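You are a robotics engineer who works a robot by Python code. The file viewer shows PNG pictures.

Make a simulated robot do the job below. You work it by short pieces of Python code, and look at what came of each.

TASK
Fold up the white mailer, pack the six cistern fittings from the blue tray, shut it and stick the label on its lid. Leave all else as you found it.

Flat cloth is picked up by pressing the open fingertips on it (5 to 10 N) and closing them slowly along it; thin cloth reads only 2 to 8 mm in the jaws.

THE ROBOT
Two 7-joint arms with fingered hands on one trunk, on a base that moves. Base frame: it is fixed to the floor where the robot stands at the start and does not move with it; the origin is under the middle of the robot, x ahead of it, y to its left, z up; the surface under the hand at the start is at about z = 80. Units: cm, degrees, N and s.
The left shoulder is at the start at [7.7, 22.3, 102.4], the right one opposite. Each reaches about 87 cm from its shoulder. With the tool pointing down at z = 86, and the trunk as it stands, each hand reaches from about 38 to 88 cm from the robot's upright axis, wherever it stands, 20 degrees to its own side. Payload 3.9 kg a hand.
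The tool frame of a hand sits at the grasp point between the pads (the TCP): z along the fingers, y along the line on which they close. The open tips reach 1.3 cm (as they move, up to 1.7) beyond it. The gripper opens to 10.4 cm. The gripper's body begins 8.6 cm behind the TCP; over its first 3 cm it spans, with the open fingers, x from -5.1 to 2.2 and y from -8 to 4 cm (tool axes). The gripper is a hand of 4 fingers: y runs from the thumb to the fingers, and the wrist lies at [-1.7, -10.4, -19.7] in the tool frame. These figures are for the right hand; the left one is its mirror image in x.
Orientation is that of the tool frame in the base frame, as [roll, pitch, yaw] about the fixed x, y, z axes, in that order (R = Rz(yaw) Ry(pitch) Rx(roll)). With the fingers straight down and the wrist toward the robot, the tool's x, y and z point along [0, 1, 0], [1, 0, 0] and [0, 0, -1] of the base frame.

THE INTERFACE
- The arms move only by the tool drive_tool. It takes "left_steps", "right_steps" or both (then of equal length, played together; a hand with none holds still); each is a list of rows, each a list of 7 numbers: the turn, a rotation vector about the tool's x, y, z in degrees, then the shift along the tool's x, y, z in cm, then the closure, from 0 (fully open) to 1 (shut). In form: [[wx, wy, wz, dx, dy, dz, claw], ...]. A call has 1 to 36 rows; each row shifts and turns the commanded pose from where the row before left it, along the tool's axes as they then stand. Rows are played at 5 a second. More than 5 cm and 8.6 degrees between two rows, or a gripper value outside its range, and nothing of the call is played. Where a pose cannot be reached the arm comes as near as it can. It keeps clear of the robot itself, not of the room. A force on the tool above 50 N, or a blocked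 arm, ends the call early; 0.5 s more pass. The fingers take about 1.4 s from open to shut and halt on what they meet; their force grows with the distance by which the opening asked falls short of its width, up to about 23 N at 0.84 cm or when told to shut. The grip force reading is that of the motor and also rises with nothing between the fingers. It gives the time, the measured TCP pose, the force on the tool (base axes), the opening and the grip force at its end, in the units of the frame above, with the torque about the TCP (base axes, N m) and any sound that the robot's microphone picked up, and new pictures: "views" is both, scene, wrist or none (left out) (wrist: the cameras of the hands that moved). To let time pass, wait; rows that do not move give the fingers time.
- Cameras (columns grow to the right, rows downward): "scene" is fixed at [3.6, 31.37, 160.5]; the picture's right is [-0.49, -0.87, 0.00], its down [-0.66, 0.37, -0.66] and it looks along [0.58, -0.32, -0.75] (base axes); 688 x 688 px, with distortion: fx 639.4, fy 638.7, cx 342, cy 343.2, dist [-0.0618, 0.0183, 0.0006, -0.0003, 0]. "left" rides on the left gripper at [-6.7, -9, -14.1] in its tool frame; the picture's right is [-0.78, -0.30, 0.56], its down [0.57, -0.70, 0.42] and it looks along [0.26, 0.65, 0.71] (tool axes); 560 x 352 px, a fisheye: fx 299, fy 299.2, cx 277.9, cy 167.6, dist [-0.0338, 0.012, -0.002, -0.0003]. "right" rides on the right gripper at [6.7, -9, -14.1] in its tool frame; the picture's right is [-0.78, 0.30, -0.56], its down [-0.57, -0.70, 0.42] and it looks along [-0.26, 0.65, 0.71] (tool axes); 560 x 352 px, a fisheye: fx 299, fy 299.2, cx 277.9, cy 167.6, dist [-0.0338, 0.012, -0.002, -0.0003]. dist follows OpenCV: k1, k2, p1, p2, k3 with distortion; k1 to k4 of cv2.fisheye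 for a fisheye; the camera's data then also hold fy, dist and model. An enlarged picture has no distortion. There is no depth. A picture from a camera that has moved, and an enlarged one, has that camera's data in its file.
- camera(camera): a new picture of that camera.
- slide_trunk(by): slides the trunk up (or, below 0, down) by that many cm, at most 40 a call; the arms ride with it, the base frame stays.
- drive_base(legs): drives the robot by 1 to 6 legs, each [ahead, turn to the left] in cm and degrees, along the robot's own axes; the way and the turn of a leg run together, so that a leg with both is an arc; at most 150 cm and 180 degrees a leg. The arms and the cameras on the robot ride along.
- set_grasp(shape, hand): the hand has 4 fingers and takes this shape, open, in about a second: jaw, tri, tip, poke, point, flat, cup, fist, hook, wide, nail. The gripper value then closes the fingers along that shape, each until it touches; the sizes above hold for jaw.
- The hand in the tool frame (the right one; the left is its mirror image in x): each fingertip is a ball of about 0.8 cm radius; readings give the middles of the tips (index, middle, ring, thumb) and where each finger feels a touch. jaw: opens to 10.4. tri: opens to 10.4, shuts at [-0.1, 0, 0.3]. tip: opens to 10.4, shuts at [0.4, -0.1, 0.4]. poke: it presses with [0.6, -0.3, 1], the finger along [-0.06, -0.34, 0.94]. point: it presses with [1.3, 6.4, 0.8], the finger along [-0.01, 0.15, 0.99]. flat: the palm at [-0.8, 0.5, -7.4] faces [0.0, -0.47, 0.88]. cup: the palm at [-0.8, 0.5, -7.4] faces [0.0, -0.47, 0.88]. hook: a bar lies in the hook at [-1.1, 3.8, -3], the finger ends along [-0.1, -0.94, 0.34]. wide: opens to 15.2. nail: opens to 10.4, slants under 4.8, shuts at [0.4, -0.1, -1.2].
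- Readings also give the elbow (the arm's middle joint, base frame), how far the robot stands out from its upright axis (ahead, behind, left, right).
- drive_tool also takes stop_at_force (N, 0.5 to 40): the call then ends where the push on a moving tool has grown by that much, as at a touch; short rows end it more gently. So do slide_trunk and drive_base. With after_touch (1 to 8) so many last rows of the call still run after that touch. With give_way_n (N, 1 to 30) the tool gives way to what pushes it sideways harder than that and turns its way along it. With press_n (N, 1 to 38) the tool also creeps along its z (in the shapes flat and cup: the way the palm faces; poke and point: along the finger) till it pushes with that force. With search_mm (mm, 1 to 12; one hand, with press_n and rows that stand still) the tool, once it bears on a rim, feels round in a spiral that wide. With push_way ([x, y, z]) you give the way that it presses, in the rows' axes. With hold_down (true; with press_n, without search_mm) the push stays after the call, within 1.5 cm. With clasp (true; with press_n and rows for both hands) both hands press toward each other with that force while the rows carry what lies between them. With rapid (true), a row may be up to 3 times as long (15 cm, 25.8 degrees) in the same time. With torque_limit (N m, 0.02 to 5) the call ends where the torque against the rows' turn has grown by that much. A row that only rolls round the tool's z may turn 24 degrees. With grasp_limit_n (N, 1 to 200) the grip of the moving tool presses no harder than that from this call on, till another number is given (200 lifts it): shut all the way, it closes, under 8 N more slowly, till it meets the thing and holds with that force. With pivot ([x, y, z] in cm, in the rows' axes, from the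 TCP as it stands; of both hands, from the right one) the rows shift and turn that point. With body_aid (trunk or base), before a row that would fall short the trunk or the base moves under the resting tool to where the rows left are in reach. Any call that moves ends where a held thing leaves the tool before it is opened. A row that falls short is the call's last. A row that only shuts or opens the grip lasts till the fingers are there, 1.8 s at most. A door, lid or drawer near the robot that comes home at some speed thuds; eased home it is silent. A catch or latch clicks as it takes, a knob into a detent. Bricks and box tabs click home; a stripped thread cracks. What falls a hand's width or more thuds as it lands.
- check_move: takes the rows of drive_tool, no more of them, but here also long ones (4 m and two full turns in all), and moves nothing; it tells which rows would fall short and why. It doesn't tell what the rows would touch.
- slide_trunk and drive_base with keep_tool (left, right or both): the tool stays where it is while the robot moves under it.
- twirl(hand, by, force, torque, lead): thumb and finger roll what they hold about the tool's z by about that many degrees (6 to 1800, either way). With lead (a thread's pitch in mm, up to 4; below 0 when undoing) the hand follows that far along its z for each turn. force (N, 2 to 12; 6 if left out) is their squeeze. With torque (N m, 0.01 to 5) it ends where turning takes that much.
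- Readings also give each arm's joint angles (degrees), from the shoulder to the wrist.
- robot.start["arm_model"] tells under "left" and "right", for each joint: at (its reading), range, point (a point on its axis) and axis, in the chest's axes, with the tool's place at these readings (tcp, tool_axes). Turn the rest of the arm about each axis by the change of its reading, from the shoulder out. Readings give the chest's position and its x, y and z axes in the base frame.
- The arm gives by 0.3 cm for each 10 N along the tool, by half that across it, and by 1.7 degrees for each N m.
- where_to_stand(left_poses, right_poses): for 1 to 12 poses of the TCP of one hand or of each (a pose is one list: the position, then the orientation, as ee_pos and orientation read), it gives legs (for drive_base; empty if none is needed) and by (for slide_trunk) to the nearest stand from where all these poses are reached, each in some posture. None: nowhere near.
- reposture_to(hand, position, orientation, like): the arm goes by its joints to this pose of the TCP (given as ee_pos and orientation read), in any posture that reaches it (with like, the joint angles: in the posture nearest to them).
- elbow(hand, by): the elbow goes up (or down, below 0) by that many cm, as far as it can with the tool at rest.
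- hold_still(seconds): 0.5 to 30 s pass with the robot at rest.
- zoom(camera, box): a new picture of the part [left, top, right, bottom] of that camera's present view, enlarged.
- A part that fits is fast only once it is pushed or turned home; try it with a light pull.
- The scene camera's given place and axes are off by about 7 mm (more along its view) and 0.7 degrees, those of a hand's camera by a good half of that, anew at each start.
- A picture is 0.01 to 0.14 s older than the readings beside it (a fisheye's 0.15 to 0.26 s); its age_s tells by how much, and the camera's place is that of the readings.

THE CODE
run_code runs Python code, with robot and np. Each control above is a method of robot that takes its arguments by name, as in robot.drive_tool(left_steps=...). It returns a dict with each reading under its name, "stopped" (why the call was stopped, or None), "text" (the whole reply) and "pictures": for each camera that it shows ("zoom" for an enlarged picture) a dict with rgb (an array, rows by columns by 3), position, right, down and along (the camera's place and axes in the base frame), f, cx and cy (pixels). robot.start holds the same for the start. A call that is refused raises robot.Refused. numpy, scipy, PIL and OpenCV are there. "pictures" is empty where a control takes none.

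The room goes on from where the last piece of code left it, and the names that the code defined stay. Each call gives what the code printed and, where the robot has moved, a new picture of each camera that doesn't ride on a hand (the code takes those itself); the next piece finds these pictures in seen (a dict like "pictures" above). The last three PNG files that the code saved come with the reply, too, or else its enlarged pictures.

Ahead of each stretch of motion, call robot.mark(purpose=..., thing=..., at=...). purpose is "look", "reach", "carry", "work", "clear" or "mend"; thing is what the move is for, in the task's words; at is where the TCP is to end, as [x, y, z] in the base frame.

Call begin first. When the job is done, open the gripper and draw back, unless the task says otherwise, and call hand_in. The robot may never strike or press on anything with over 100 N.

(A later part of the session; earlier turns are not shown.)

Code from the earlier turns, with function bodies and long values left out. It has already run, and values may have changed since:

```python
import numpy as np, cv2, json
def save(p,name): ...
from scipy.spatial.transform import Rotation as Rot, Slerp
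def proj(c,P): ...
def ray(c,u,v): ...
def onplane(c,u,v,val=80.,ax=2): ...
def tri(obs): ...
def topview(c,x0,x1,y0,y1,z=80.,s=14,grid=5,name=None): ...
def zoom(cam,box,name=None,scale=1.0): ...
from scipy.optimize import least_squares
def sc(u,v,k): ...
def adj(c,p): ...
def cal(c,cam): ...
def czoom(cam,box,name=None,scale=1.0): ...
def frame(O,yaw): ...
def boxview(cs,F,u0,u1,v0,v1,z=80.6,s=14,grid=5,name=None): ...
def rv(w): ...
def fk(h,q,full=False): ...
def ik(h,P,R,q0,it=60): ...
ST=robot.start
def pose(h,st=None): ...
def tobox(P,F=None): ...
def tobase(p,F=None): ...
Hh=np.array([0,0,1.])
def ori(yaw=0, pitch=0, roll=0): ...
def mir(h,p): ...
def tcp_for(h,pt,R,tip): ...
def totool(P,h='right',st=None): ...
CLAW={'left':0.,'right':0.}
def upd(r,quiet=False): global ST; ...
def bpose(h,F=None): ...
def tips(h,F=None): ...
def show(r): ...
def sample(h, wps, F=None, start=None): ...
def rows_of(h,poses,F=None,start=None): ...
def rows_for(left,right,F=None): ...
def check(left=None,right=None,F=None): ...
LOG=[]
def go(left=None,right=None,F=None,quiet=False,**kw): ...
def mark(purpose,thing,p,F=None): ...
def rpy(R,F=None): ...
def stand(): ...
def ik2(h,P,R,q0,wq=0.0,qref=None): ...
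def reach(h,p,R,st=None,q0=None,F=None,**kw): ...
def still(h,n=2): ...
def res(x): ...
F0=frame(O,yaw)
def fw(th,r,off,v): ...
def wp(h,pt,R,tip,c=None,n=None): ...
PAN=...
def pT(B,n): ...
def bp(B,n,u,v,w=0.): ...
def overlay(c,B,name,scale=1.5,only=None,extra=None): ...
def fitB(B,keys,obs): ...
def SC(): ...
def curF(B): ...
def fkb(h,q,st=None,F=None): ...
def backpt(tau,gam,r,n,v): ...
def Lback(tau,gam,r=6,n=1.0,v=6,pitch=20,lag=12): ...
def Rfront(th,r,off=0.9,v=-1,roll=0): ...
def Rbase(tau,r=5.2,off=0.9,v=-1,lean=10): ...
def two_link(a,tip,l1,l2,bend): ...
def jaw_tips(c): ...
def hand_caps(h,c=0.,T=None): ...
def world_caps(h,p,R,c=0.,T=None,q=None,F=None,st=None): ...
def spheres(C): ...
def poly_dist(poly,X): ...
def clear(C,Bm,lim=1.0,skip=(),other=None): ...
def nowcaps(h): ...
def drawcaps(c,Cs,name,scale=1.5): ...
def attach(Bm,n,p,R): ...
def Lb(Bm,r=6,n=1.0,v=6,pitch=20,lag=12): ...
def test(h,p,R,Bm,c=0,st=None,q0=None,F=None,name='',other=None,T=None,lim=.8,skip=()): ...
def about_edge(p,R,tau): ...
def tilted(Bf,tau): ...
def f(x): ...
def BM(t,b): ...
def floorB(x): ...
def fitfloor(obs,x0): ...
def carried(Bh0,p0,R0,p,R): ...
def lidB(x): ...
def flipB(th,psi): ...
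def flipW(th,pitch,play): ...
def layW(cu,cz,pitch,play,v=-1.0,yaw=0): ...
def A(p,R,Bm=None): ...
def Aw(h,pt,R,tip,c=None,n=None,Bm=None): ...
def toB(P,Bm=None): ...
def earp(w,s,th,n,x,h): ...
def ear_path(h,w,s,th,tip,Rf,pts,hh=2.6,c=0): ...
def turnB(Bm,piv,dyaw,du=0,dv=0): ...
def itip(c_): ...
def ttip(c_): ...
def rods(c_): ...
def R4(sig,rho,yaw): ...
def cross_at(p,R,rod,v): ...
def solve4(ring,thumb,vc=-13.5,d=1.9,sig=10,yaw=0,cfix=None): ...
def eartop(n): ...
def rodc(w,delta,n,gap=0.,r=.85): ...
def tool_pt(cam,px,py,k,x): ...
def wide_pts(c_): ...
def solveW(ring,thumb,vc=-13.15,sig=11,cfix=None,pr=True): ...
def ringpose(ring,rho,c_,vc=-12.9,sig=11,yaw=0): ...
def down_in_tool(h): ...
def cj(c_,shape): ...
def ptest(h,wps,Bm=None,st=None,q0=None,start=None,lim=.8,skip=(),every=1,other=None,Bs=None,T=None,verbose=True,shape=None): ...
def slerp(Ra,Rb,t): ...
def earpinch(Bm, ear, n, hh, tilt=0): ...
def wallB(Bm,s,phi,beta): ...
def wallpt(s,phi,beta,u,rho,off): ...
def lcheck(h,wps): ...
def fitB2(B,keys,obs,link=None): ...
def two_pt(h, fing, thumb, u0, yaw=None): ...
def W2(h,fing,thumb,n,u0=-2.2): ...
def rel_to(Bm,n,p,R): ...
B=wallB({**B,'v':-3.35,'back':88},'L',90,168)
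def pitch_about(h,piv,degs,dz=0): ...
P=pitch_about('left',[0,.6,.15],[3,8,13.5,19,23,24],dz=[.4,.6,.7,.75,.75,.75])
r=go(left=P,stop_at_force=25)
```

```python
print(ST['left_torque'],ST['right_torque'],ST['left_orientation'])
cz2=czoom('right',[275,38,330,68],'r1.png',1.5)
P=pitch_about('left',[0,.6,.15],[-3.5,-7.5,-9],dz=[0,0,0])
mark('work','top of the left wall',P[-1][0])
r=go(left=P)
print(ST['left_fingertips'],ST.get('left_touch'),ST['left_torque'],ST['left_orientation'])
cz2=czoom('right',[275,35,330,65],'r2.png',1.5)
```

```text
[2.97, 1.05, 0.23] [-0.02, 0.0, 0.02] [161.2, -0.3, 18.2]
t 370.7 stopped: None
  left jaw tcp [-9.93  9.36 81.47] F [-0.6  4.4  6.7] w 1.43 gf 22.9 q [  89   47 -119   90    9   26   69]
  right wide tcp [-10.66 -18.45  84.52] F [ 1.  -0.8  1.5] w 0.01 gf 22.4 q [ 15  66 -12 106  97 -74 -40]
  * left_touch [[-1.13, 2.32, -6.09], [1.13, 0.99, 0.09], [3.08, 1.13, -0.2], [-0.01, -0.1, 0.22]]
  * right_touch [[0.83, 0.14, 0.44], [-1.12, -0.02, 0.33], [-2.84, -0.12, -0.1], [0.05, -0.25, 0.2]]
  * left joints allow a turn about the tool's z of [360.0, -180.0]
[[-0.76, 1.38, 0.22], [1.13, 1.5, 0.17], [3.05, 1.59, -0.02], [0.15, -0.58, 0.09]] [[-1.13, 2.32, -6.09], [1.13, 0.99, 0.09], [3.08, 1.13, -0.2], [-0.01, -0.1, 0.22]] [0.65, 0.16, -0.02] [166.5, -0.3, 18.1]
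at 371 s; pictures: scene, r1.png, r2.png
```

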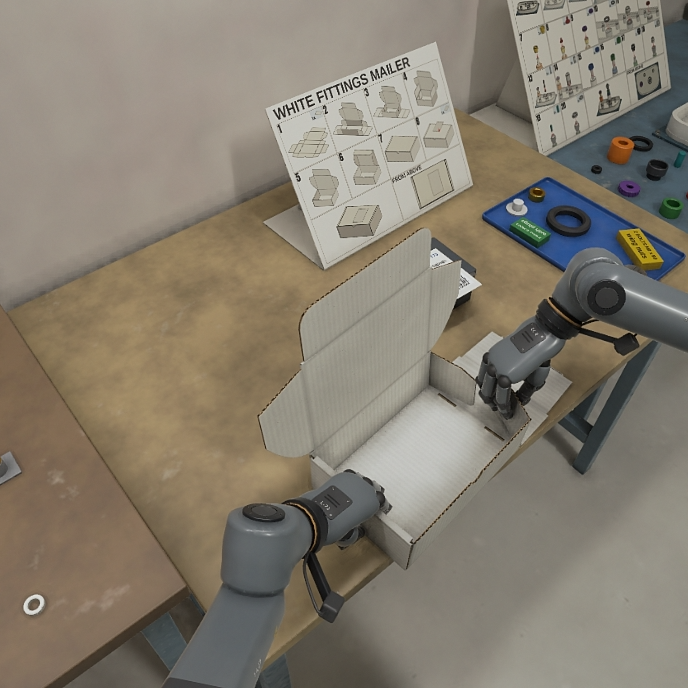

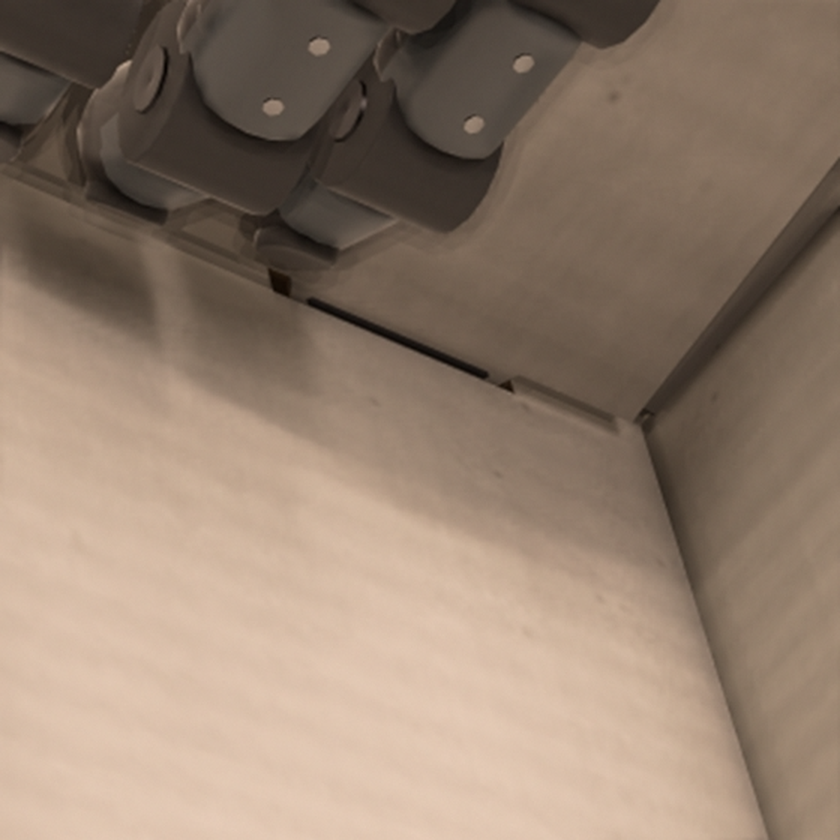

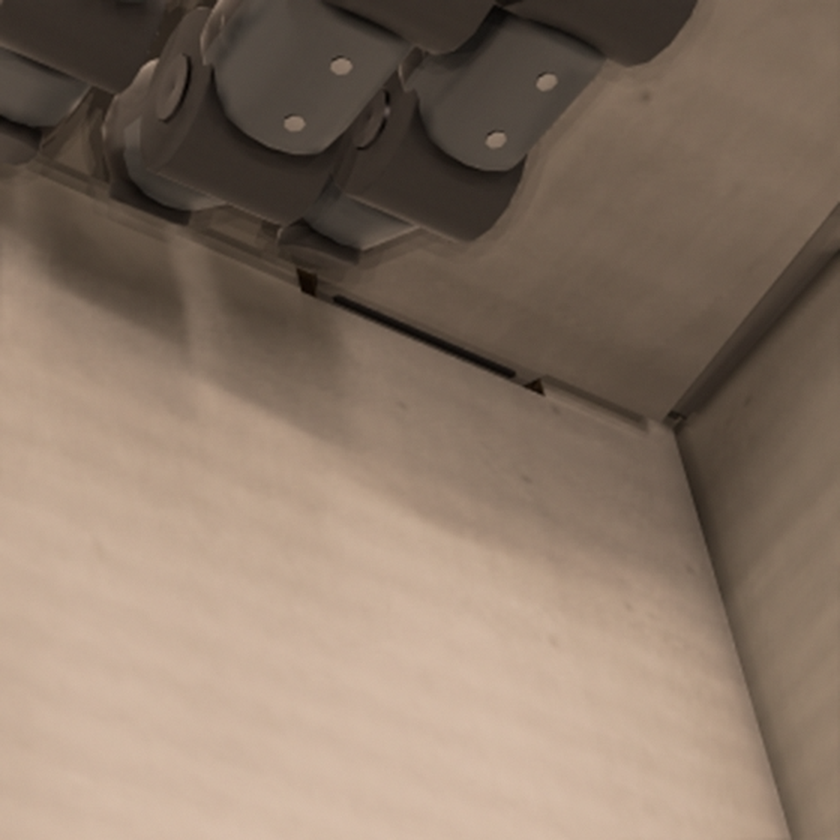

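```python
def rpy2R(o): return Rot.from_euler('xyz',o,degrees=True).as_matrix()
def decomp(R):
    # yaw,pitch,roll of ori()
    f=lambda x: Rot.from_matrix(ori(*x)@R.T).as_rotvec()
    best=None
    for y0 in (-150,-90,-30,30,90,150):
        s=least_squares(f,[y0,10,0])
        if abs(s.x[2])<90 and (best is None or s.cost<best.cost-1e-9): best=s
    return best.x
Qb=rv(Hh*np.radians(B['yaw']))
for r_ in LOG[-24:]:
    o=''
    for h in ('left','right'):
        p=toB(tobox(np.array(r_[h+'_ee_pos']),F0),B); R_=Qb.T@F0[1].T@rpy2R(r_[h+'_orientation'])
        o+=f" {h[0]} {np.round(p,1)} ori{np.round(decomp(R_)).astype(int)} w{r_[h+'_grip_width']:.1f} {r_[h+'_shape']} F{np.round(np.array(r_[h+'_force'])@F0[1],0)}"
    print(r_['time_s'],o,'q',np.round(r_['left_joint angles']).astype(int))
print(stand(), tobox(np.array([*stand()[:2],0]),F0))
```

```text
291.0  l [ 3.5 13.6 81.2] ori[-102    2    0] w9.1 jaw F[-1.  1. 16.] r [ -0.7 -10.1  81.8] ori[-272    2    0] w9.9 wide F[ 0. -0.  0.] q [ 48  21 -36  79  77 -82 -54]
305.0  l [ 2.4  8.1 83.6] ori[ 30  -1 -10] w5.2 jaw F[-1.  1.  1.] r [ -0.6 -10.   81.3] ori[-272    2    0] w9.8 wide F[-2. -0. 16.] q [  47    9  -58   90    7 -101  101]
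311.3  l [-4.4  5.9 84.6] ori[-77   8   0] w5.1 jaw F[-0.  0.  0.] r [ -0.6 -10.   81.3] ori[-272    2    0] w9.8 wide F[-2.  0. 15.] q [ 69  45 -80 111  69 -35  10]
316.6  l [-10.4  30.2  73.9] ori[-54  47   0] w10.3 jaw F[ 0. -1.  0.] r [ -0.5 -10.   81.3] ori[-272    2    0] w10.1 wide F[-1. -0. 15.] q [ 23  78 -81 119  63  37 -15]
320.1  l [-1.  17.  88.9] ori[-90  46   0] w10.4 jaw F[-0.  1.  1.] r [ -0.5 -10.2  81.4] ori[-272    1    0] w9.3 wide F[ 2. -3. 16.] q [ 67  61 -98  94  22  46  46]
322.0  l [-0.7 12.9 88.6] ori[-92  46   0] w6.3 jaw F[-0.  3.  0.] r [ -0.5 -10.3  81.2] ori[-272    1    0] w9.6 wide F[ 0. -4. 16.] q [ 68  55 -98  90  22  45  47]
324.9  l [-0.5 11.9 88.9] ori[-93  43   0] w8.4 jaw F[-1.  2.  1.] r [ -0.6 -10.   81.2] ori[-272    2    0] w9.9 wide F[-0. -0. 15.] q [  74   54 -102   90   23   43   49]
327.5  l [ 0.5 24.7 89.1] ori[-93  48   0] w10.3 jaw F[ 0. -0. -0.] r [ -0.6 -10.   81.2] ori[-272    2    0] w9.9 wide F[-1.  1. 14.] q [  69   65 -103   85   21   62   47]
330.5  l [ 0.5 24.5 89. ] ori[-93  48   0] w10.3 jaw F[ 0.  1. -1.] r [  6.9 -13.7  86. ] ori[-255   16   -5] w4.3 wide F[ 0.  1. -0.] q [  69   65 -103   85   21   62   48]
333.5  l [ 0.5 24.5 89. ] ori[-93  48   0] w10.3 jaw F[0. 0. 0.] r [  6.8 -13.5  86.3] ori[-255   16   -6] w0.0 wide F[1. 0. 0.] q [  69   65 -103   85   21   62   48]
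335.5  l [ 0.4 24.5 89. ] ori[-93  48   0] w10.3 jaw F[ 0. -1.  0.] r [  3.2 -13.3  84.5] ori[-249    1  -41] w0.0 wide F[-1.  1.  1.] q [  69   65 -103   85   21   62   47]
339.0  l [ 0.9 11.5 89. ] ori[-94  45   0] w5.2 jaw F[-1.  1.  1.] r [  3.  -13.4  84.2] ori[-248    0  -44] w0.0 wide F[ 1. -2.  1.] q [  73   51 -101   84   22   47   50]
340.6  l [ 1.  11.7 89. ] ori[-94  45   0] w8.0 jaw F[-0.  2.  1.] r [  3.5 -13.4  84.5] ori[-250    3  -39] w0.0 wide F[-0. -1.  1.] q [  73   51 -101   84   22   47   49]
344.4  l [ 0.8 11.7 88.4] ori[-94  45   0] w8.1 jaw F[-1. -0.  4.] r [  3.8 -13.3  85.2] ori[-251    5  -35] w5.1 wide F[ 1. -0.  0.] q [  72   50 -101   84   22   48   49]
347.1  l [ 0.9 11.5 88.3] ori[-94  45   0] w8.1 jaw F[ 0. -0.  4.] r [ -7.4 -14.7  86.1] ori[-300   17  -25] w4.4 wide F[-1. -0.  0.] q [  72   50 -101   84   22   48   49]
349.8  l [ 0.8 11.6 88.1] ori[-94  45   0] w8.1 jaw F[-0.  2.  2.] r [ -7.4 -14.6  86. ] ori[-300   17  -25] w0.1 wide F[-1. -2.  0.] q [  72   50 -101   84   22   48   49]
352.3  l [ 0.8 11.4 87.7] ori[-94  45   0] w8.1 jaw F[-0.  0.  2.] r [ -4.3 -14.8  84.4] ori[-297    0    6] w0.1 wide F[-0. -2.  3.] q [  71   50 -101   83   22   48   48]
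355.4  l [-0.6 10.7 85. ] ori[-90   3   0] w4.1 jaw F[0. 0. 4.] r [ -4.3 -14.8  84.4] ori[-298    0    6] w0.1 wide F[-0. -1.  2.] q [ 106   39 -130   90    9   26   82]
357.2  l [-0.6 12.  83.8] ori[-90   0   0] w3.1 jaw F[-1. -2.  0.] r [ -4.3 -14.8  84.4] ori[-298    0    6] w0.0 wide F[-0.  1.  1.] q [ 107   38 -133   90    8   26   84]
364.3  l [-0.8 11.5 81.9] ori[-90   0   0] w3.0 jaw F[-0.  0.  1.] r [ -4.4 -14.8  84.5] ori[-297    0    6] w0.0 wide F[-0. -1.  2.] q [ 104   37 -132   88    8   25   82]
366.6  l [-0.3 12.8 81.8] ori[-90   0   0] w1.7 jaw F[ 0.  3. -0.] r [ -4.3 -14.9  84.5] ori[-297    0    6] w0.0 wide F[ 1. -2.  3.] q [ 104   38 -133   88    8   26   82]
368.2  l [-0.4 12.9 81.5] ori[-90   0   0] w1.5 jaw F[-1.  5. 15.] r [ -4.4 -14.6  84.5] ori[-297    0    6] w0.0 wide F[ 0. -3.  2.] q [ 103   38 -132   88    8   25   81]
369.7  l [-0.4 12.7 81.6] ori[-89  19   0] w1.6 jaw F[ 1. -8.  9.] r [ -4.3 -14.7  85.1] ori[-298    0    6] w0.0 wide F[-1.  1. 13.] q [  83   49 -114   89   11   27   63]
370.7  l [-0.3 12.8 81.5] ori[-89  13   0] w1.4 jaw F[-1.  4.  7.] r [ -4.4 -14.7  84.5] ori[-297    0    6] w0.0 wide F[ 1. -1.  2.] q [  89   47 -119   90    9   26   69]
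(-17.61, -1.63, np.float64(15.538525029032085), 113.08) [-64.34200176   7.38526337   0.        ]
at 371 s; pictures: none, as the robot has not moved
```

```python
cs=czoom('scene',[290,320,560,590],'s.png',1.5)
B=wallB({**B,'back':88},'L',90,180)
overlay(cs,{**B,'ebR':84},'s2.png',1.5)
```

```text
at 371 s; pictures: s.png, s2.png
```

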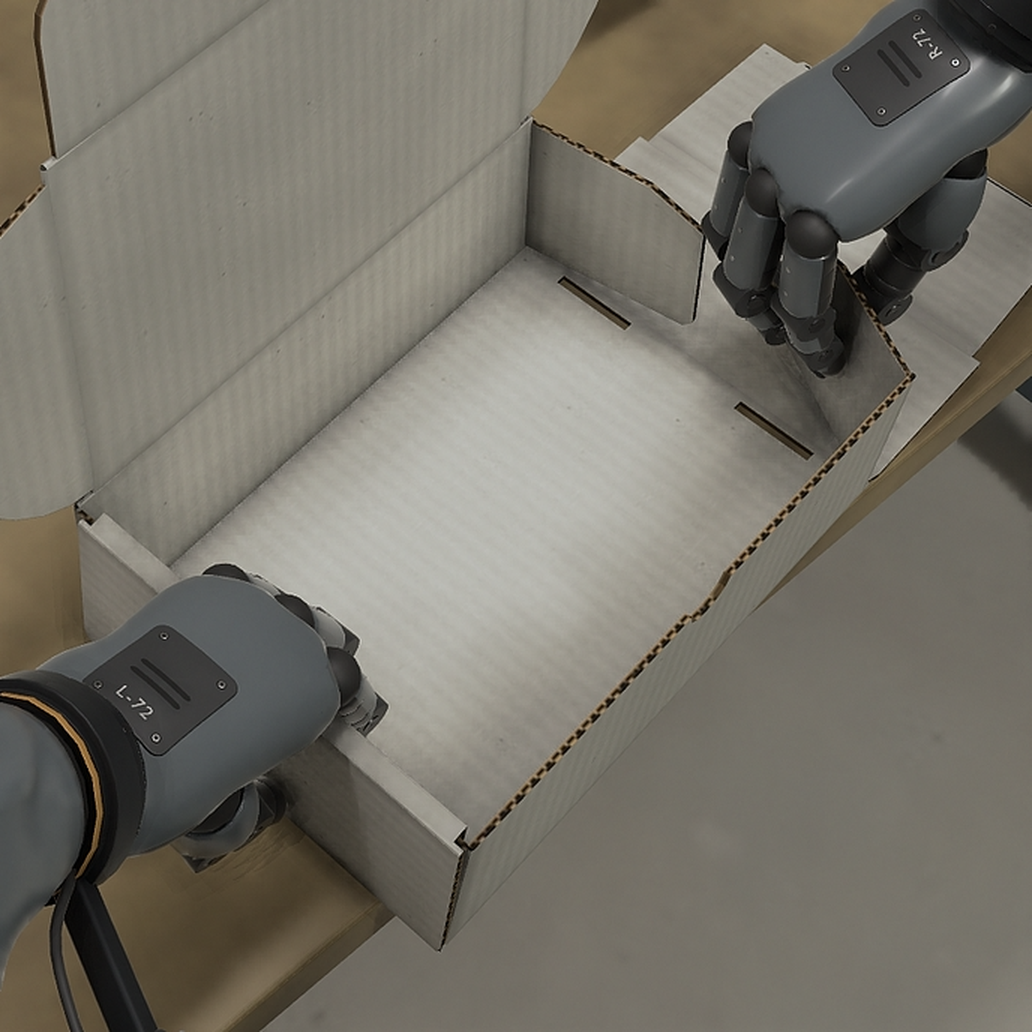

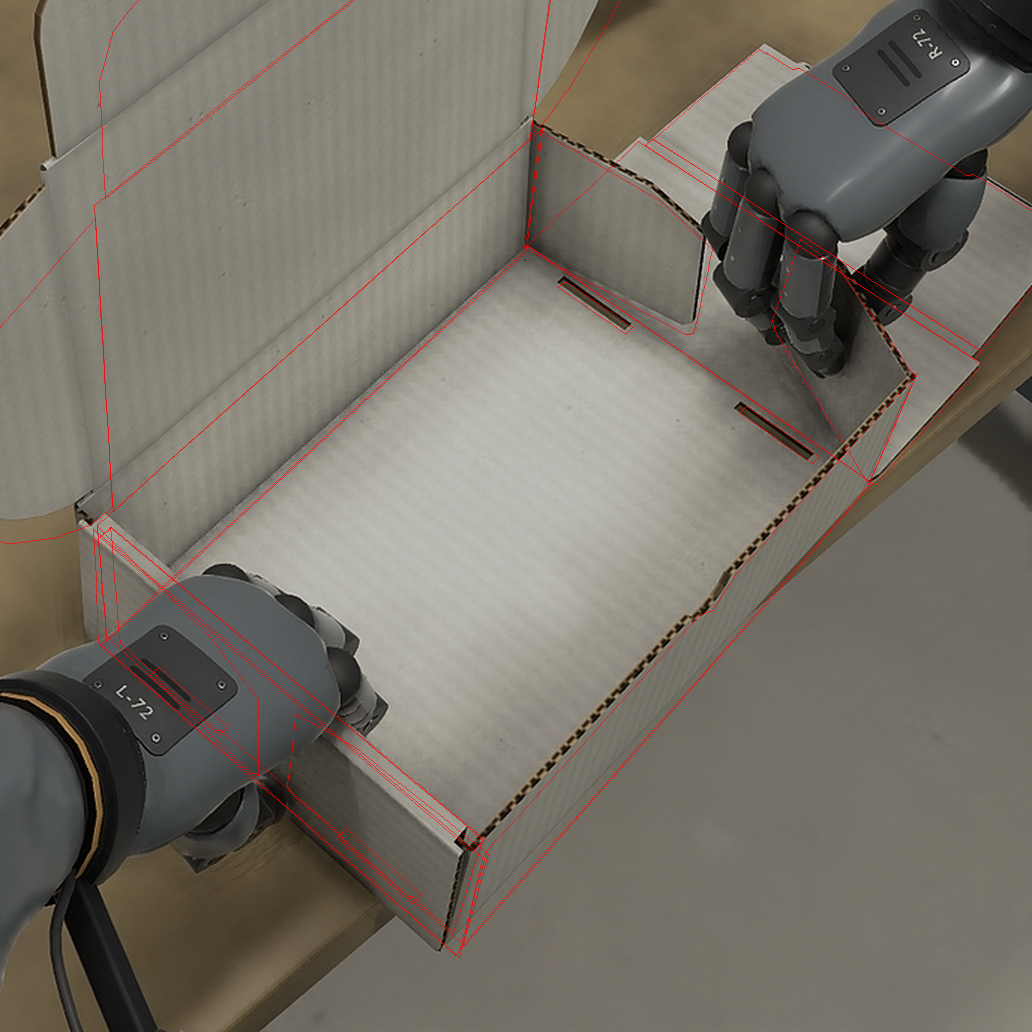

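```python
obs=[(cs,1.5,'base',6.22,-11.95,558,281),(cs,1.5,'base',2.8,-11.95,625,330),(cs,1.5,'base',-2.8,-11.95,735,406),(cs,1.5,'base',-6.22,-11.95,808,459),
     (cs,1.5,'sideL',-8.55,12.8,441,948),(cs,1.5,'sideL',-8.55,20.7,456,851),(cs,1.5,'sideL',8.55,20.7,80,522),(cs,1.5,'front',-16.28,-12.5,913,377),(cs,1.5,'front',-16.28,12.5,471,846),
     (cs,1.5,'back',16.2,-12.5,534,120),(cs,1.5,'back',16.2,12.5,77,506),(cs,1.5,'lid',32.7,11.72,47,166),(cs,1.5,'sideR',-8.55,-20.7,978,364),(cs,1.5,'inR',7.88,-28.93,766,44)]
B=fitB2(B,['u','v','yaw','front','back','lid','sideL'],obs); B['ebR']=83
overlay(cs,B,'s2.png',1.5)
print(PAN['efR'],PAN['front'],PAN['lid'],PAN['tuck'],PAN['dustR'],PAN['back'])
for h in ('left','right'):
    p,R=bpose(h); print(h,toB(p,B),decomp(rv(Hh*np.radians(B['yaw'])).T@R))
```

```text
{'u': -7.66, 'v': -3.32, 'yaw': 5.87, 'front': 87.62, 'back': 85.29, 'lid': -0.72, 'sideL': 87.93} res [1.1 1.8 2.9 1.8 0.8 1.1 1.6 1.1 1.  1.3 2.  1.2 0.8 2.8]
('front', (0, -12.5), (-1, 0), [(-8.78, -12.5), (-8.78, -20.1), (-9.1, -20.45), (-14.5, -20.45), (-15.7, -17.95), (-16.1, -12.5)]) ('base', (-8.42, 0), (0, 1), [(-8.42, -12.5), (-16.28, -12.5), (-16.28, -1.1), (-15.2, 0), (-16.28, 1.1), (-16.28, 12.5), (-8.42, 12.5)]) ('back', (16.2, 0), (0, -1), [(16.2, -11.72), (32.7, -11.72), (32.7, 11.72), (16.2, 11.72)]) ('lid', (32.6, 0), (0, -1), [(32.6, -11.25), (37.7, -11.25), (39.3, -10.6), (40, -9), (40, 9), (39.3, 10.6), (37.7, 11.25), (32.6, 11.25)]) ('lid', (0, -11.72), (-1, 0), [(16.4, -11.72), (16.6, -12.8), (17.5, -14.3), (19.7, -16.5), (23.4, -18.6), (29.6, -18.6), (32.1, -11.72)]) ('base', (8.42, 0), (0, -1), [(8.42, -12.5), (16.2, -12.5), (16.2, 12.5), (8.42, 12.5)])
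left [-0.95502888 12.85431996 81.47      ] [-88.33984678  13.49999999   0.30000005]
right [ -4.5311697  -14.74180326  84.52      ] [-2.96339847e+02 -2.00000031e-01  5.70000001e+00]
at 371 s; pictures: s2.png
```

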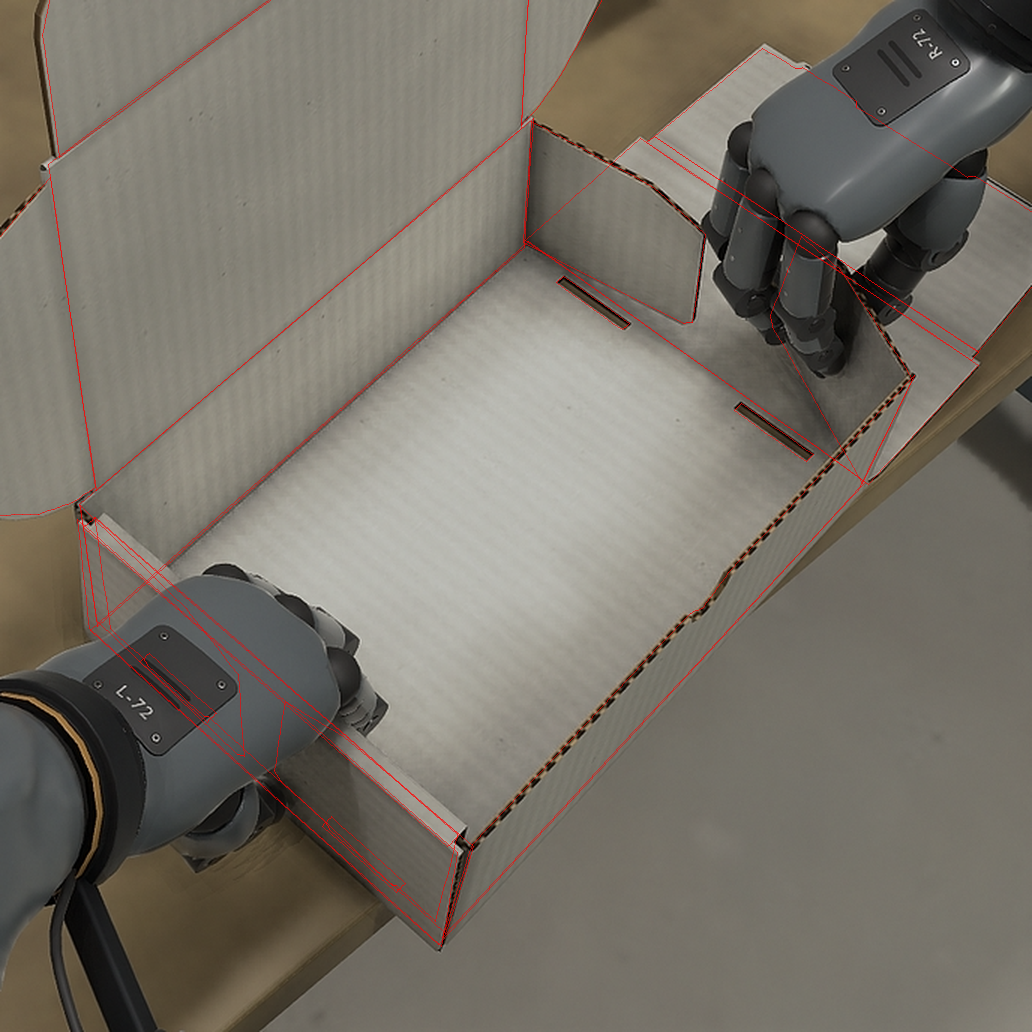

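```python
TH=lambda c: wide_pts(c)[2][3]; RG=lambda c: wide_pts(c)[2][2]; MD=lambda c: wide_pts(c)[2][1]; IX=lambda c: wide_pts(c)[2][0]
Bn={**B,'u':-7.6,'v':-2.0,'yaw':-5.5,'efR':82}
pl,Rl=bpose('left'); plB=toB(pl,B)
Lp=A([plB[0],12.7,81.75],ori(-88.3,6),Bn)
qL,ep,er=reach('left',*Lp); print('left',np.round(Lp[0],1),np.round(qL),ep,er)
OL=world_caps('left',*Lp,T=ST['left_fingertips'],q=qL)
c1=.68
wE=[Aw('right',[-4.1,-13.6,84.8],ori(78,0,2),TH(.85),.85,2),Aw('right',[-3.9,-10.3,85],ori(80,2,0),TH(c1),c1,2),Aw('right',[-3.9,-7.0,85.2],ori(76,4,0),TH(c1),c1,3),
    Aw('right',[-3.7,-7.6,89.8],ori(66,9,0),TH(.75),.75,3)]
q,P=ptest('right',wE,skip=('efR',),other=nowcaps('left'))
Rp=ori(25,30,0)
wP=[Aw('right',[-6.6,4,93],ori(42,21,0),TH(1),1,6,Bm=Bn),Aw('right',[-6.6,12.5,91],Rp,TH(1),1,5,Bm=Bn),Aw('right',[-6.5,12.5,89.1],Rp,TH(1),1,2,Bm=Bn)]
q,P=ptest('right',wP,Bm=Bn,q0=q,start=P[-1][:2],other=OL)
qP,PP=q,P
```

```text
left [-7.3 10.7 81.8] [  80.   40. -102.   67.  -27.   48.   89.] 0.0029049673123033217 0.004524331932436215
0 [-10.3 -17.   84.7] [ 21  68 -19 105 101 -74 -47] dq7  | ringT/ebR:0.8 ring2/ebR:0.8
1 [-10.1 -15.3  84.9] [ 26  69 -24 105 103 -74 -51] dq5  | 
2 [-10.2 -13.   85. ] [ 27  69 -26 107 103 -71 -50] dq3  | 
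3 [-10.3 -10.8  85.2] [ 29  68 -28 108 102 -69 -49] dq2  | 
4 [-10.3  -9.3  85.3] [ 29  67 -29 109 101 -67 -47] dq2  | 
5 [-10.4  -8.   85.4] [ 30  67 -30 111  99 -66 -44] dq3  | 
6 [-10.4  -7.5  85.5] [ 29  67 -29 112  98 -64 -41] dq2  | 
7 [-10.2  -7.8  86.7] [ 27  68 -26 113  98 -63 -39] dq3  | 
8 [-9.9 -8.4 88.9] [ 24  69 -22 115  99 -62 -35] dq5  | 
9 [-9.7 -8.8 90.3] [ 22  69 -18 117  98 -61 -32] dq3  | 
0 [-10.2  -7.6  90.7] [ 20  69 -17 120  93 -58 -26] dq6  | 
1 [-10.8  -5.8  91.3] [ 16  67 -16 126  84 -55 -15] dq11  | 
2 [-11.6  -3.6  92. ] [ 12  60 -14 132  69 -57  -3] dq15  | 
3 [-12.4  -1.2  92.7] [ 10  49 -15 136  52 -62   7] dq17  | 
4 [-13.    1.1  93.2] [  8  35 -18 139  34 -70  10] dq17  | 
5 [-13.2   3.1  93.4] [  6  20 -21 139  19 -76   8] dq15  | 
6 [-13.1   5.1  93.3] [  4  12 -26 137   7 -75   9] dq12  | 
7 [-12.9   7.3  93. ] [  4  10 -32 134  -4 -71  16] dq11  | 
8 [-12.7   9.3  92.6] [  5  11 -37 131 -14 -68  24] dq10  | midT/OTHER:0.5
9 [-12.5  10.7  92.1] [  6  12 -41 128 -21 -66  32] dq8  | midT/OTHER:-0.2 ringT/OTHER:0.1
10 [-12.3  11.3  91.5] [  7  13 -43 126 -23 -66  36] dq4  | midT/OTHER:-0.5 ringT/OTHER:-0.5 mid2/OTHER:0.5 idxT/OTHER:0.7
11 [-12.3  11.3  90.7] [  7  14 -44 125 -23 -64  38] dq2  | ringT/OTHER:-0.8 midT/OTHER:-0.7 mid2/OTHER:-0.1 ring2/OTHER:0.2 idxT/OTHER:0.7 idx2/OTHER:0.8
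12 [-12.2  11.3  89.6] [  6  16 -44 125 -24 -63  40] dq2  | ringT/OTHER:-0.9 midT/OTHER:-0.7 mid2/OTHER:-0.6 ring2/OTHER:-0.4 thT/inL:0.1 thT/sideL:0.3 thT/efL:0.4 idx2/OTHER:0.5 idxT/OTHER:0.6 midT/inL:0.8
at 371 s; pictures: none, as the robot has not moved
```

```python
for yaw in (-10,0,10,20):
  for pit in (25,35):
    for u0 in (-7.1,):
        p,R,_,_=Aw('right',[u0,12.5,88.9],ori(yaw,pit,0),TH(1),Bm=Bn)
        q,ep,er=reach('right',p,R,q0=qP,qref=qP,wq=.002)
        print(yaw,pit,u0,np.round(q),round(ep,2),clear(world_caps('right',p,R,1,ST['right_fingertips'],q),Bn,1.0,(),OL))
```

```text
-10 25 -7.1 [ 13.  -2. -49. 108. -50. -92.  61.] 0.0 thT/inL:-0.1 thT/sideL:0.0 idx2/OTHER:0.1 thT/efL:0.2 idxT/OTHER:0.3 idxT/sideL:0.4 idxT/inL:0.4 mid2/OTHER:0.4 midT/OTHER:0.6 idxT/efL:0.7 thT/front:0.9 idx1/OTHER:1.0
-10 35 -7.1 [ 10.   1. -52. 106. -60. -86.  67.] 0.0 thT/inL:-0.1 thT/sideL:0.1 thT/efL:0.2 idxT/sideL:0.6 idx2/OTHER:0.6 idxT/OTHER:0.6 idxT/inL:0.6 thT/front:0.8 midT/OTHER:0.9 mid2/OTHER:0.9 idxT/efL:1.0
0 25 -7.1 [ 11.   3. -49. 114. -43. -85.  55.] 0.0 thT/inL:-0.1 thT/sideL:0.0 mid2/OTHER:0.1 thT/efL:0.2 idx2/OTHER:0.3 midT/OTHER:0.3 idxT/sideL:0.4 idxT/OTHER:0.4 idxT/inL:0.5 idxT/efL:0.8 thT/front:0.9 midT/inL:0.9
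0 35 -7.1 [  8.   7. -52. 113. -54. -78.  62.] 0.0 thT/inL:-0.1 thT/sideL:0.0 thT/efL:0.2 idxT/sideL:0.6 midT/OTHER:0.7 mid2/OTHER:0.7 idxT/inL:0.7 thT/front:0.7 idx2/OTHER:0.8 idxT/OTHER:0.8
10 25 -7.1 [ 10.   8. -48. 119. -35. -79.  49.] 0.0 thT/inL:-0.1 mid2/OTHER:-0.1 thT/sideL:0.0 midT/OTHER:0.1 thT/efL:0.2 idxT/sideL:0.4 idx2/OTHER:0.5 ringT/OTHER:0.6 ring2/OTHER:0.6 idxT/OTHER:0.6 idxT/inL:0.6 midT/inL:0.7 thT/front:0.9 idxT/efL:0.9
10 35 -7.1 [  6.  12. -50. 118. -47. -69.  57.] 0.0 thT/inL:-0.1 thT/sideL:0.0 thT/efL:0.2 midT/OTHER:0.5 mid2/OTHER:0.5 idxT/sideL:0.6 thT/front:0.7 ringT/OTHER:0.8 idxT/inL:0.8 midT/inL:0.9 idx2/OTHER:1.0 idxT/OTHER:1.0
20 25 -7.1 [  9.  12. -45. 123. -25. -72.  41.] 0.0 mid2/OTHER:-0.2 thT/inL:-0.1 midT/OTHER:-0.0 thT/sideL:0.0 ringT/OTHER:0.0 ring2/OTHER:0.0 thT/efL:0.2 idxT/sideL:0.5 midT/inL:0.6 idx2/OTHER:0.7 idxT/inL:0.8 thT/front:0.9 idxT/OTHER:0.9 mid1/OTHER:0.9 midT/efL:0.9 midT/sideL:0.9
20 35 -7.1 [  3.  16. -48. 123. -37. -60.  49.] 0.0 thT/inL:-0.1 thT/sideL:0.0 thT/efL:0.2 ringT/OTHER:0.2 midT/OTHER:0.3 mid2/OTHER:0.3 ring2/OTHER:0.6 idxT/sideL:0.7 thT/front:0.7 midT/inL:0.8 idxT/inL:1.0
at 371 s; pictures: none, as the robot has not moved
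```

```python
Rp=ori(5,35,0)
wP=[Aw('right',[-7.6,3,93],ori(32,24,0),TH(1),1,8,Bm=Bn),Aw('right',[-7.3,12.4,91.2],Rp,TH(1),1,7,Bm=Bn)]
Pl=pitch_about('left',[0,.6,.15],[-7.5],dz=[.3])[0]
rel=rel_to(B,'base',Pl[0],Pl[1]); Ln=attach(Bn,'base',*rel)
wL=[(Pl[0],Pl[1],1,3),(Pl[0],Pl[1],1,7),(Ln[0],Ln[1],1,11),(Ln[0],Ln[1],1,4)]
print(np.round(Ln[0],1))
check(left=wL,right=wE+wP)
mark('work','front right ear of the mailer, then the left wall top',wP[-1][0])
r=go(left=wL,right=wE+wP)
cs=czoom('scene',[290,320,560,590],'s.png',1.5)
overlay(cs,Bn,'s2.png',1.5)
```

```text
[-7.3 10.9 81.9]
left 25 rows; max step 0.41 max turn 3.39
right 25 rows; max step 2.37 max turn 8.74
every row is in reach
left fingertips at the last pose, as now bent (base frame): [[37.0, 10.7, 81.6], [38.9, 10.8, 81.6], [40.9, 10.9, 81.8], [37.7, 12.8, 81.4]]
right fingertips at the last pose, as now bent (base frame): [[32.8, 12.3, 91.7], [33.2, 10.5, 91.7], [33.2, 8.6, 92.0], [31.8, 11.5, 91.0]]
Traceback (most recent call last):
  File "code151", line 10, in <module>
    r=go(left=wL,right=wE+wP)
  File "code12", line 68, in go
    A=np.array(a[h]); assert np.linalg.norm(A[:,3:6],axis=1).max()<=5 and np.linalg.norm(A[:,:3],axis=1).max()<=8.6,(h,np.linalg.norm(A[:,3:6],axis=1).max(),np.linalg.norm(A[:,:3],axis=1).max())
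                             ^^^^^^^^^^^^^^^^^^^^^^^^^^^^^^^^^^^^^^^^^^^^^^^^^^^^^^^^^^^^^^^^^^^^^^^^^^^^^^^^^^^^^^
AssertionError: ('right', np.float64(2.368441793669416), np.float64(8.742265064615692))
at 371 s; pictures: scene
```

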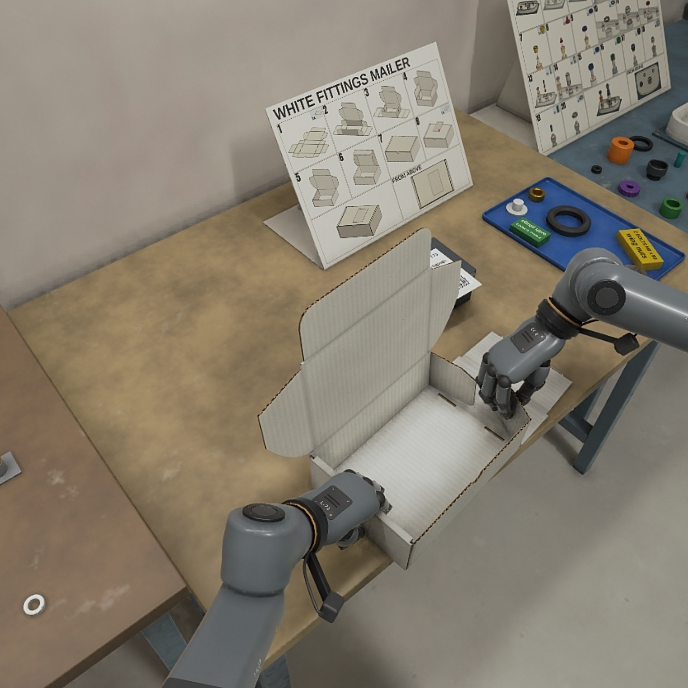

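```python
wE=[Aw('right',[-4.1,-13.6,84.8],ori(74,0,3),TH(.85),.85,2),Aw('right',[-3.9,-10.3,85],ori(78,2,0),TH(c1),c1,2),Aw('right',[-3.9,-7.0,85.2],ori(75,4,0),TH(c1),c1,3),
    Aw('right',[-3.7,-7.6,89.8],ori(66,9,0),TH(.75),.75,3)]
wP=[Aw('right',[-7.6,3,93],ori(33,24,0),TH(1),1,9,Bm=Bn),Aw('right',[-7.3,12.4,91.2],Rp,TH(1),1,7,Bm=Bn)]
q,P=ptest('right',wE[:2],skip=('efR',))
mark('work','front right ear of the mailer, then the left wall top',wP[-1][0])
r=go(left=wL,right=wE+wP)
cs=czoom('scene',[290,320,560,590],'s.png',1.5)
overlay(cs,Bn,'s2.png',1.5)
```

```text
0 [-10.2 -17.   84.7] [ 20  68 -18 105 100 -73 -44] dq6  | ring2/ebR:0.5 ringT/ebR:0.6
1 [-10.  -15.4  84.9] [ 25  69 -23 105 102 -72 -47] dq5  | 
2 [-10.1 -13.2  85. ] [ 26  69 -25 107 101 -70 -47] dq3  | 
3 [-10.1 -10.8  85.2] [ 28  68 -27 109 100 -68 -47] dq2  | 
t 376.7 stopped: None
  left jaw tcp [-7.61 10.77 81.64] F [0.8 0.  0.2] w 1.1 gf 22.8 q [  95   38 -127   74    6   43   70]
  right wide tcp [-12.79  11.08  91.61] F [ 0.4  0.4 -0.5] w 0.01 gf 23.3 q [ 16  16 -55 119 -43 -82  64]
  * left_touch [[-0.93, 1.19, 0.32], [1.07, 1.12, 0.15], [2.99, 0.95, -0.05], [0.12, 0.23, 0.23]]
  * left joints allow a turn about the tool's z of [70.0, -70.0]
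  * right joints allow a turn about the tool's z of [40.0, -320.0]
  * heard click, click
at 377 s; pictures: scene, s.png, s2.png
```

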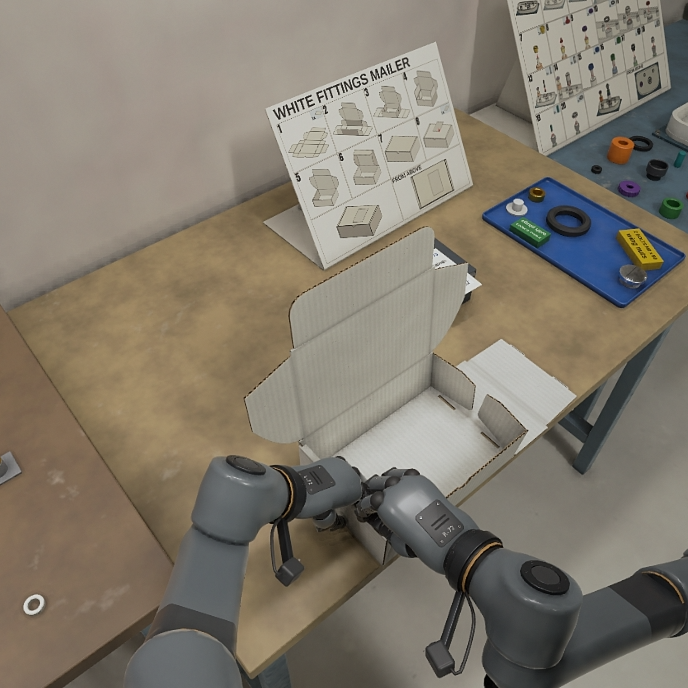

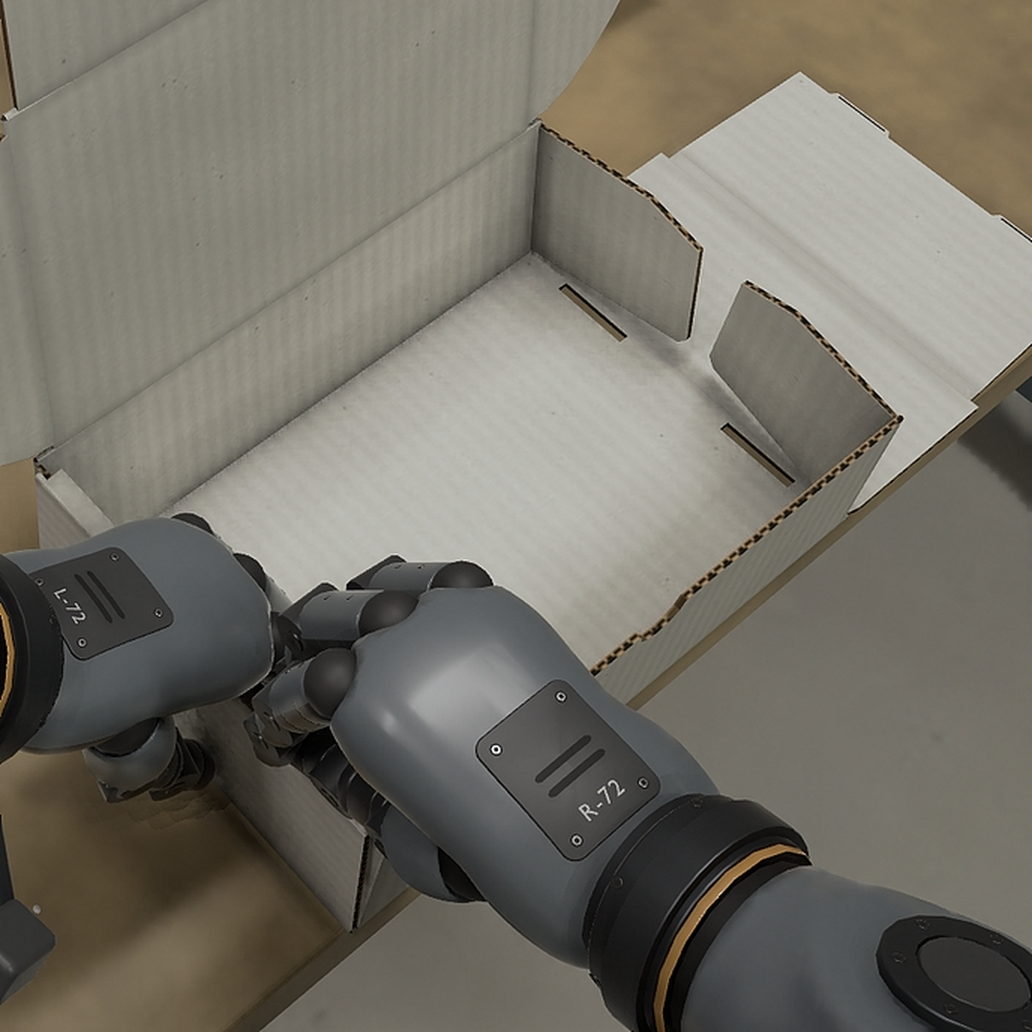

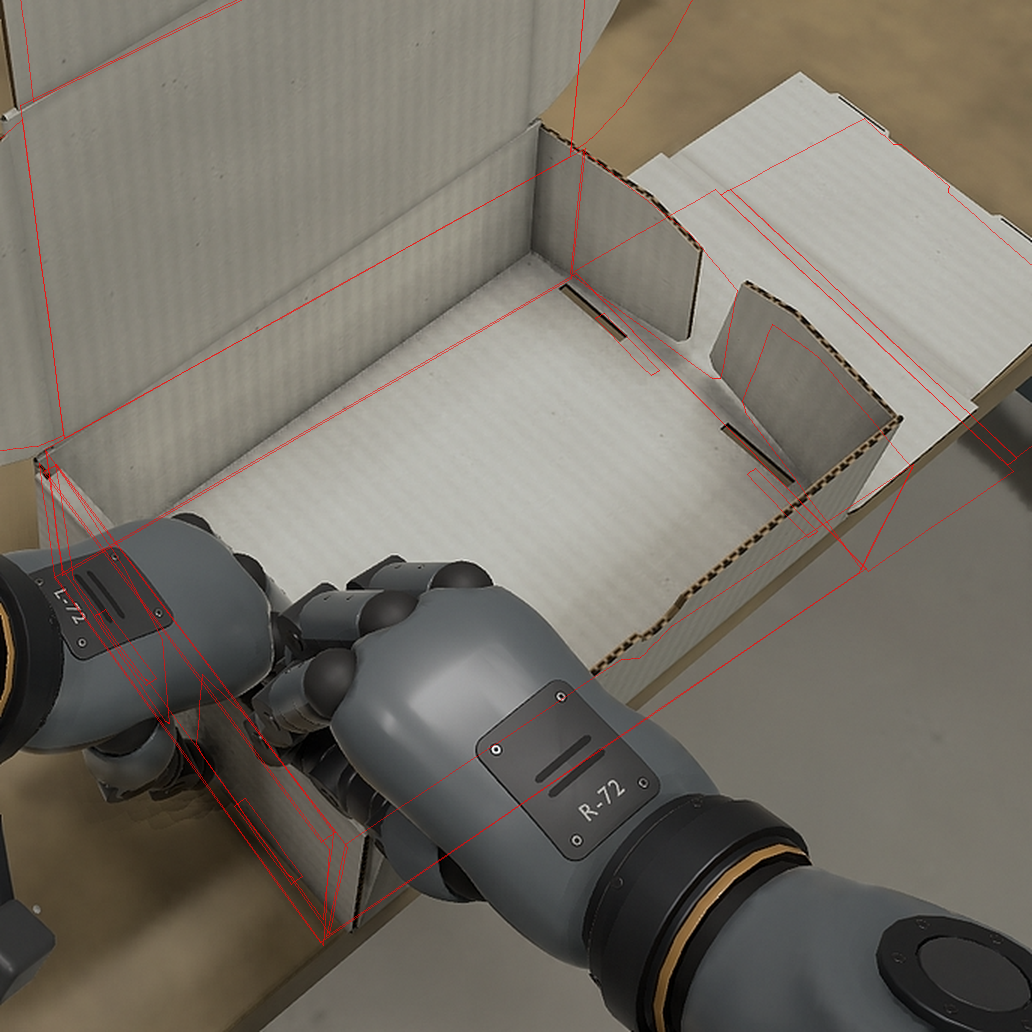

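```python
obs=[(cs,1.5,'base',6.22,-11.95,559,288),(cs,1.5,'base',2.8,-11.95,620,342),(cs,1.5,'base',-2.8,-11.95,721,428),(cs,1.5,'base',-6.22,-11.95,788,486),
     (cs,1.5,'sideL',-8.55,12.8,352,930),(cs,1.5,'sideL',8.55,20.7,37,475),(cs,1.5,'front',-16.28,-12.5,901,419),
     (cs,1.5,'back',16.2,-12.5,541,122),(cs,1.5,'back',16.2,12.5,36,459),(cs,1.5,'lid',32.7,11.72,5,118),(cs,1.5,'sideR',-8.55,-20.7,977,408),(cs,1.5,'inR',7.88,-28.93,800,72),
     (cs,1.5,'efR',-14.5,-20.45,747,282),(cs,1.5,'ebR',14.5,-20.45,701,249)]
B=fitB2({**B,'efR':80},['u','v','yaw','front','back','lid','efR','ebR'],obs)
overlay(cs,B,'s2.png',1.5)
ctray=czoom('scene',[475,130,688,343],'t.png',1.6)
ct1=czoom('scene',[495,170,605,280],None); ct2=czoom('scene',[585,205,685,305],None)
cr=czoom('right',[140,60,420,340],'r.png',1.6)
for h in ('left','right'):
    p,R=bpose(h); print(h,toB(p,B),decomp(rv(Hh*np.radians(B['yaw'])).T@R))
```

```text
{'u': -6.67, 'v': -2.42, 'yaw': -0.29, 'front': 84.02, 'back': 85.11, 'lid': -0.52, 'efR': 82.85, 'ebR': 83.4} res [0.6 1.3 1.8 1.5 1.5 2.1 0.9 0.9 1.2 1.  0.4 1.  0.1 0.2]
left [-1.00338721 13.18977708 81.64      ] [-9.39861290e+01  7.20000000e+00 -4.52847518e-09]
right [-6.18668455 13.46982837 91.61      ] [-0.08612902 34.8         0.3       ]
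at 377 s; pictures: s2.png, t.png, r.png
```

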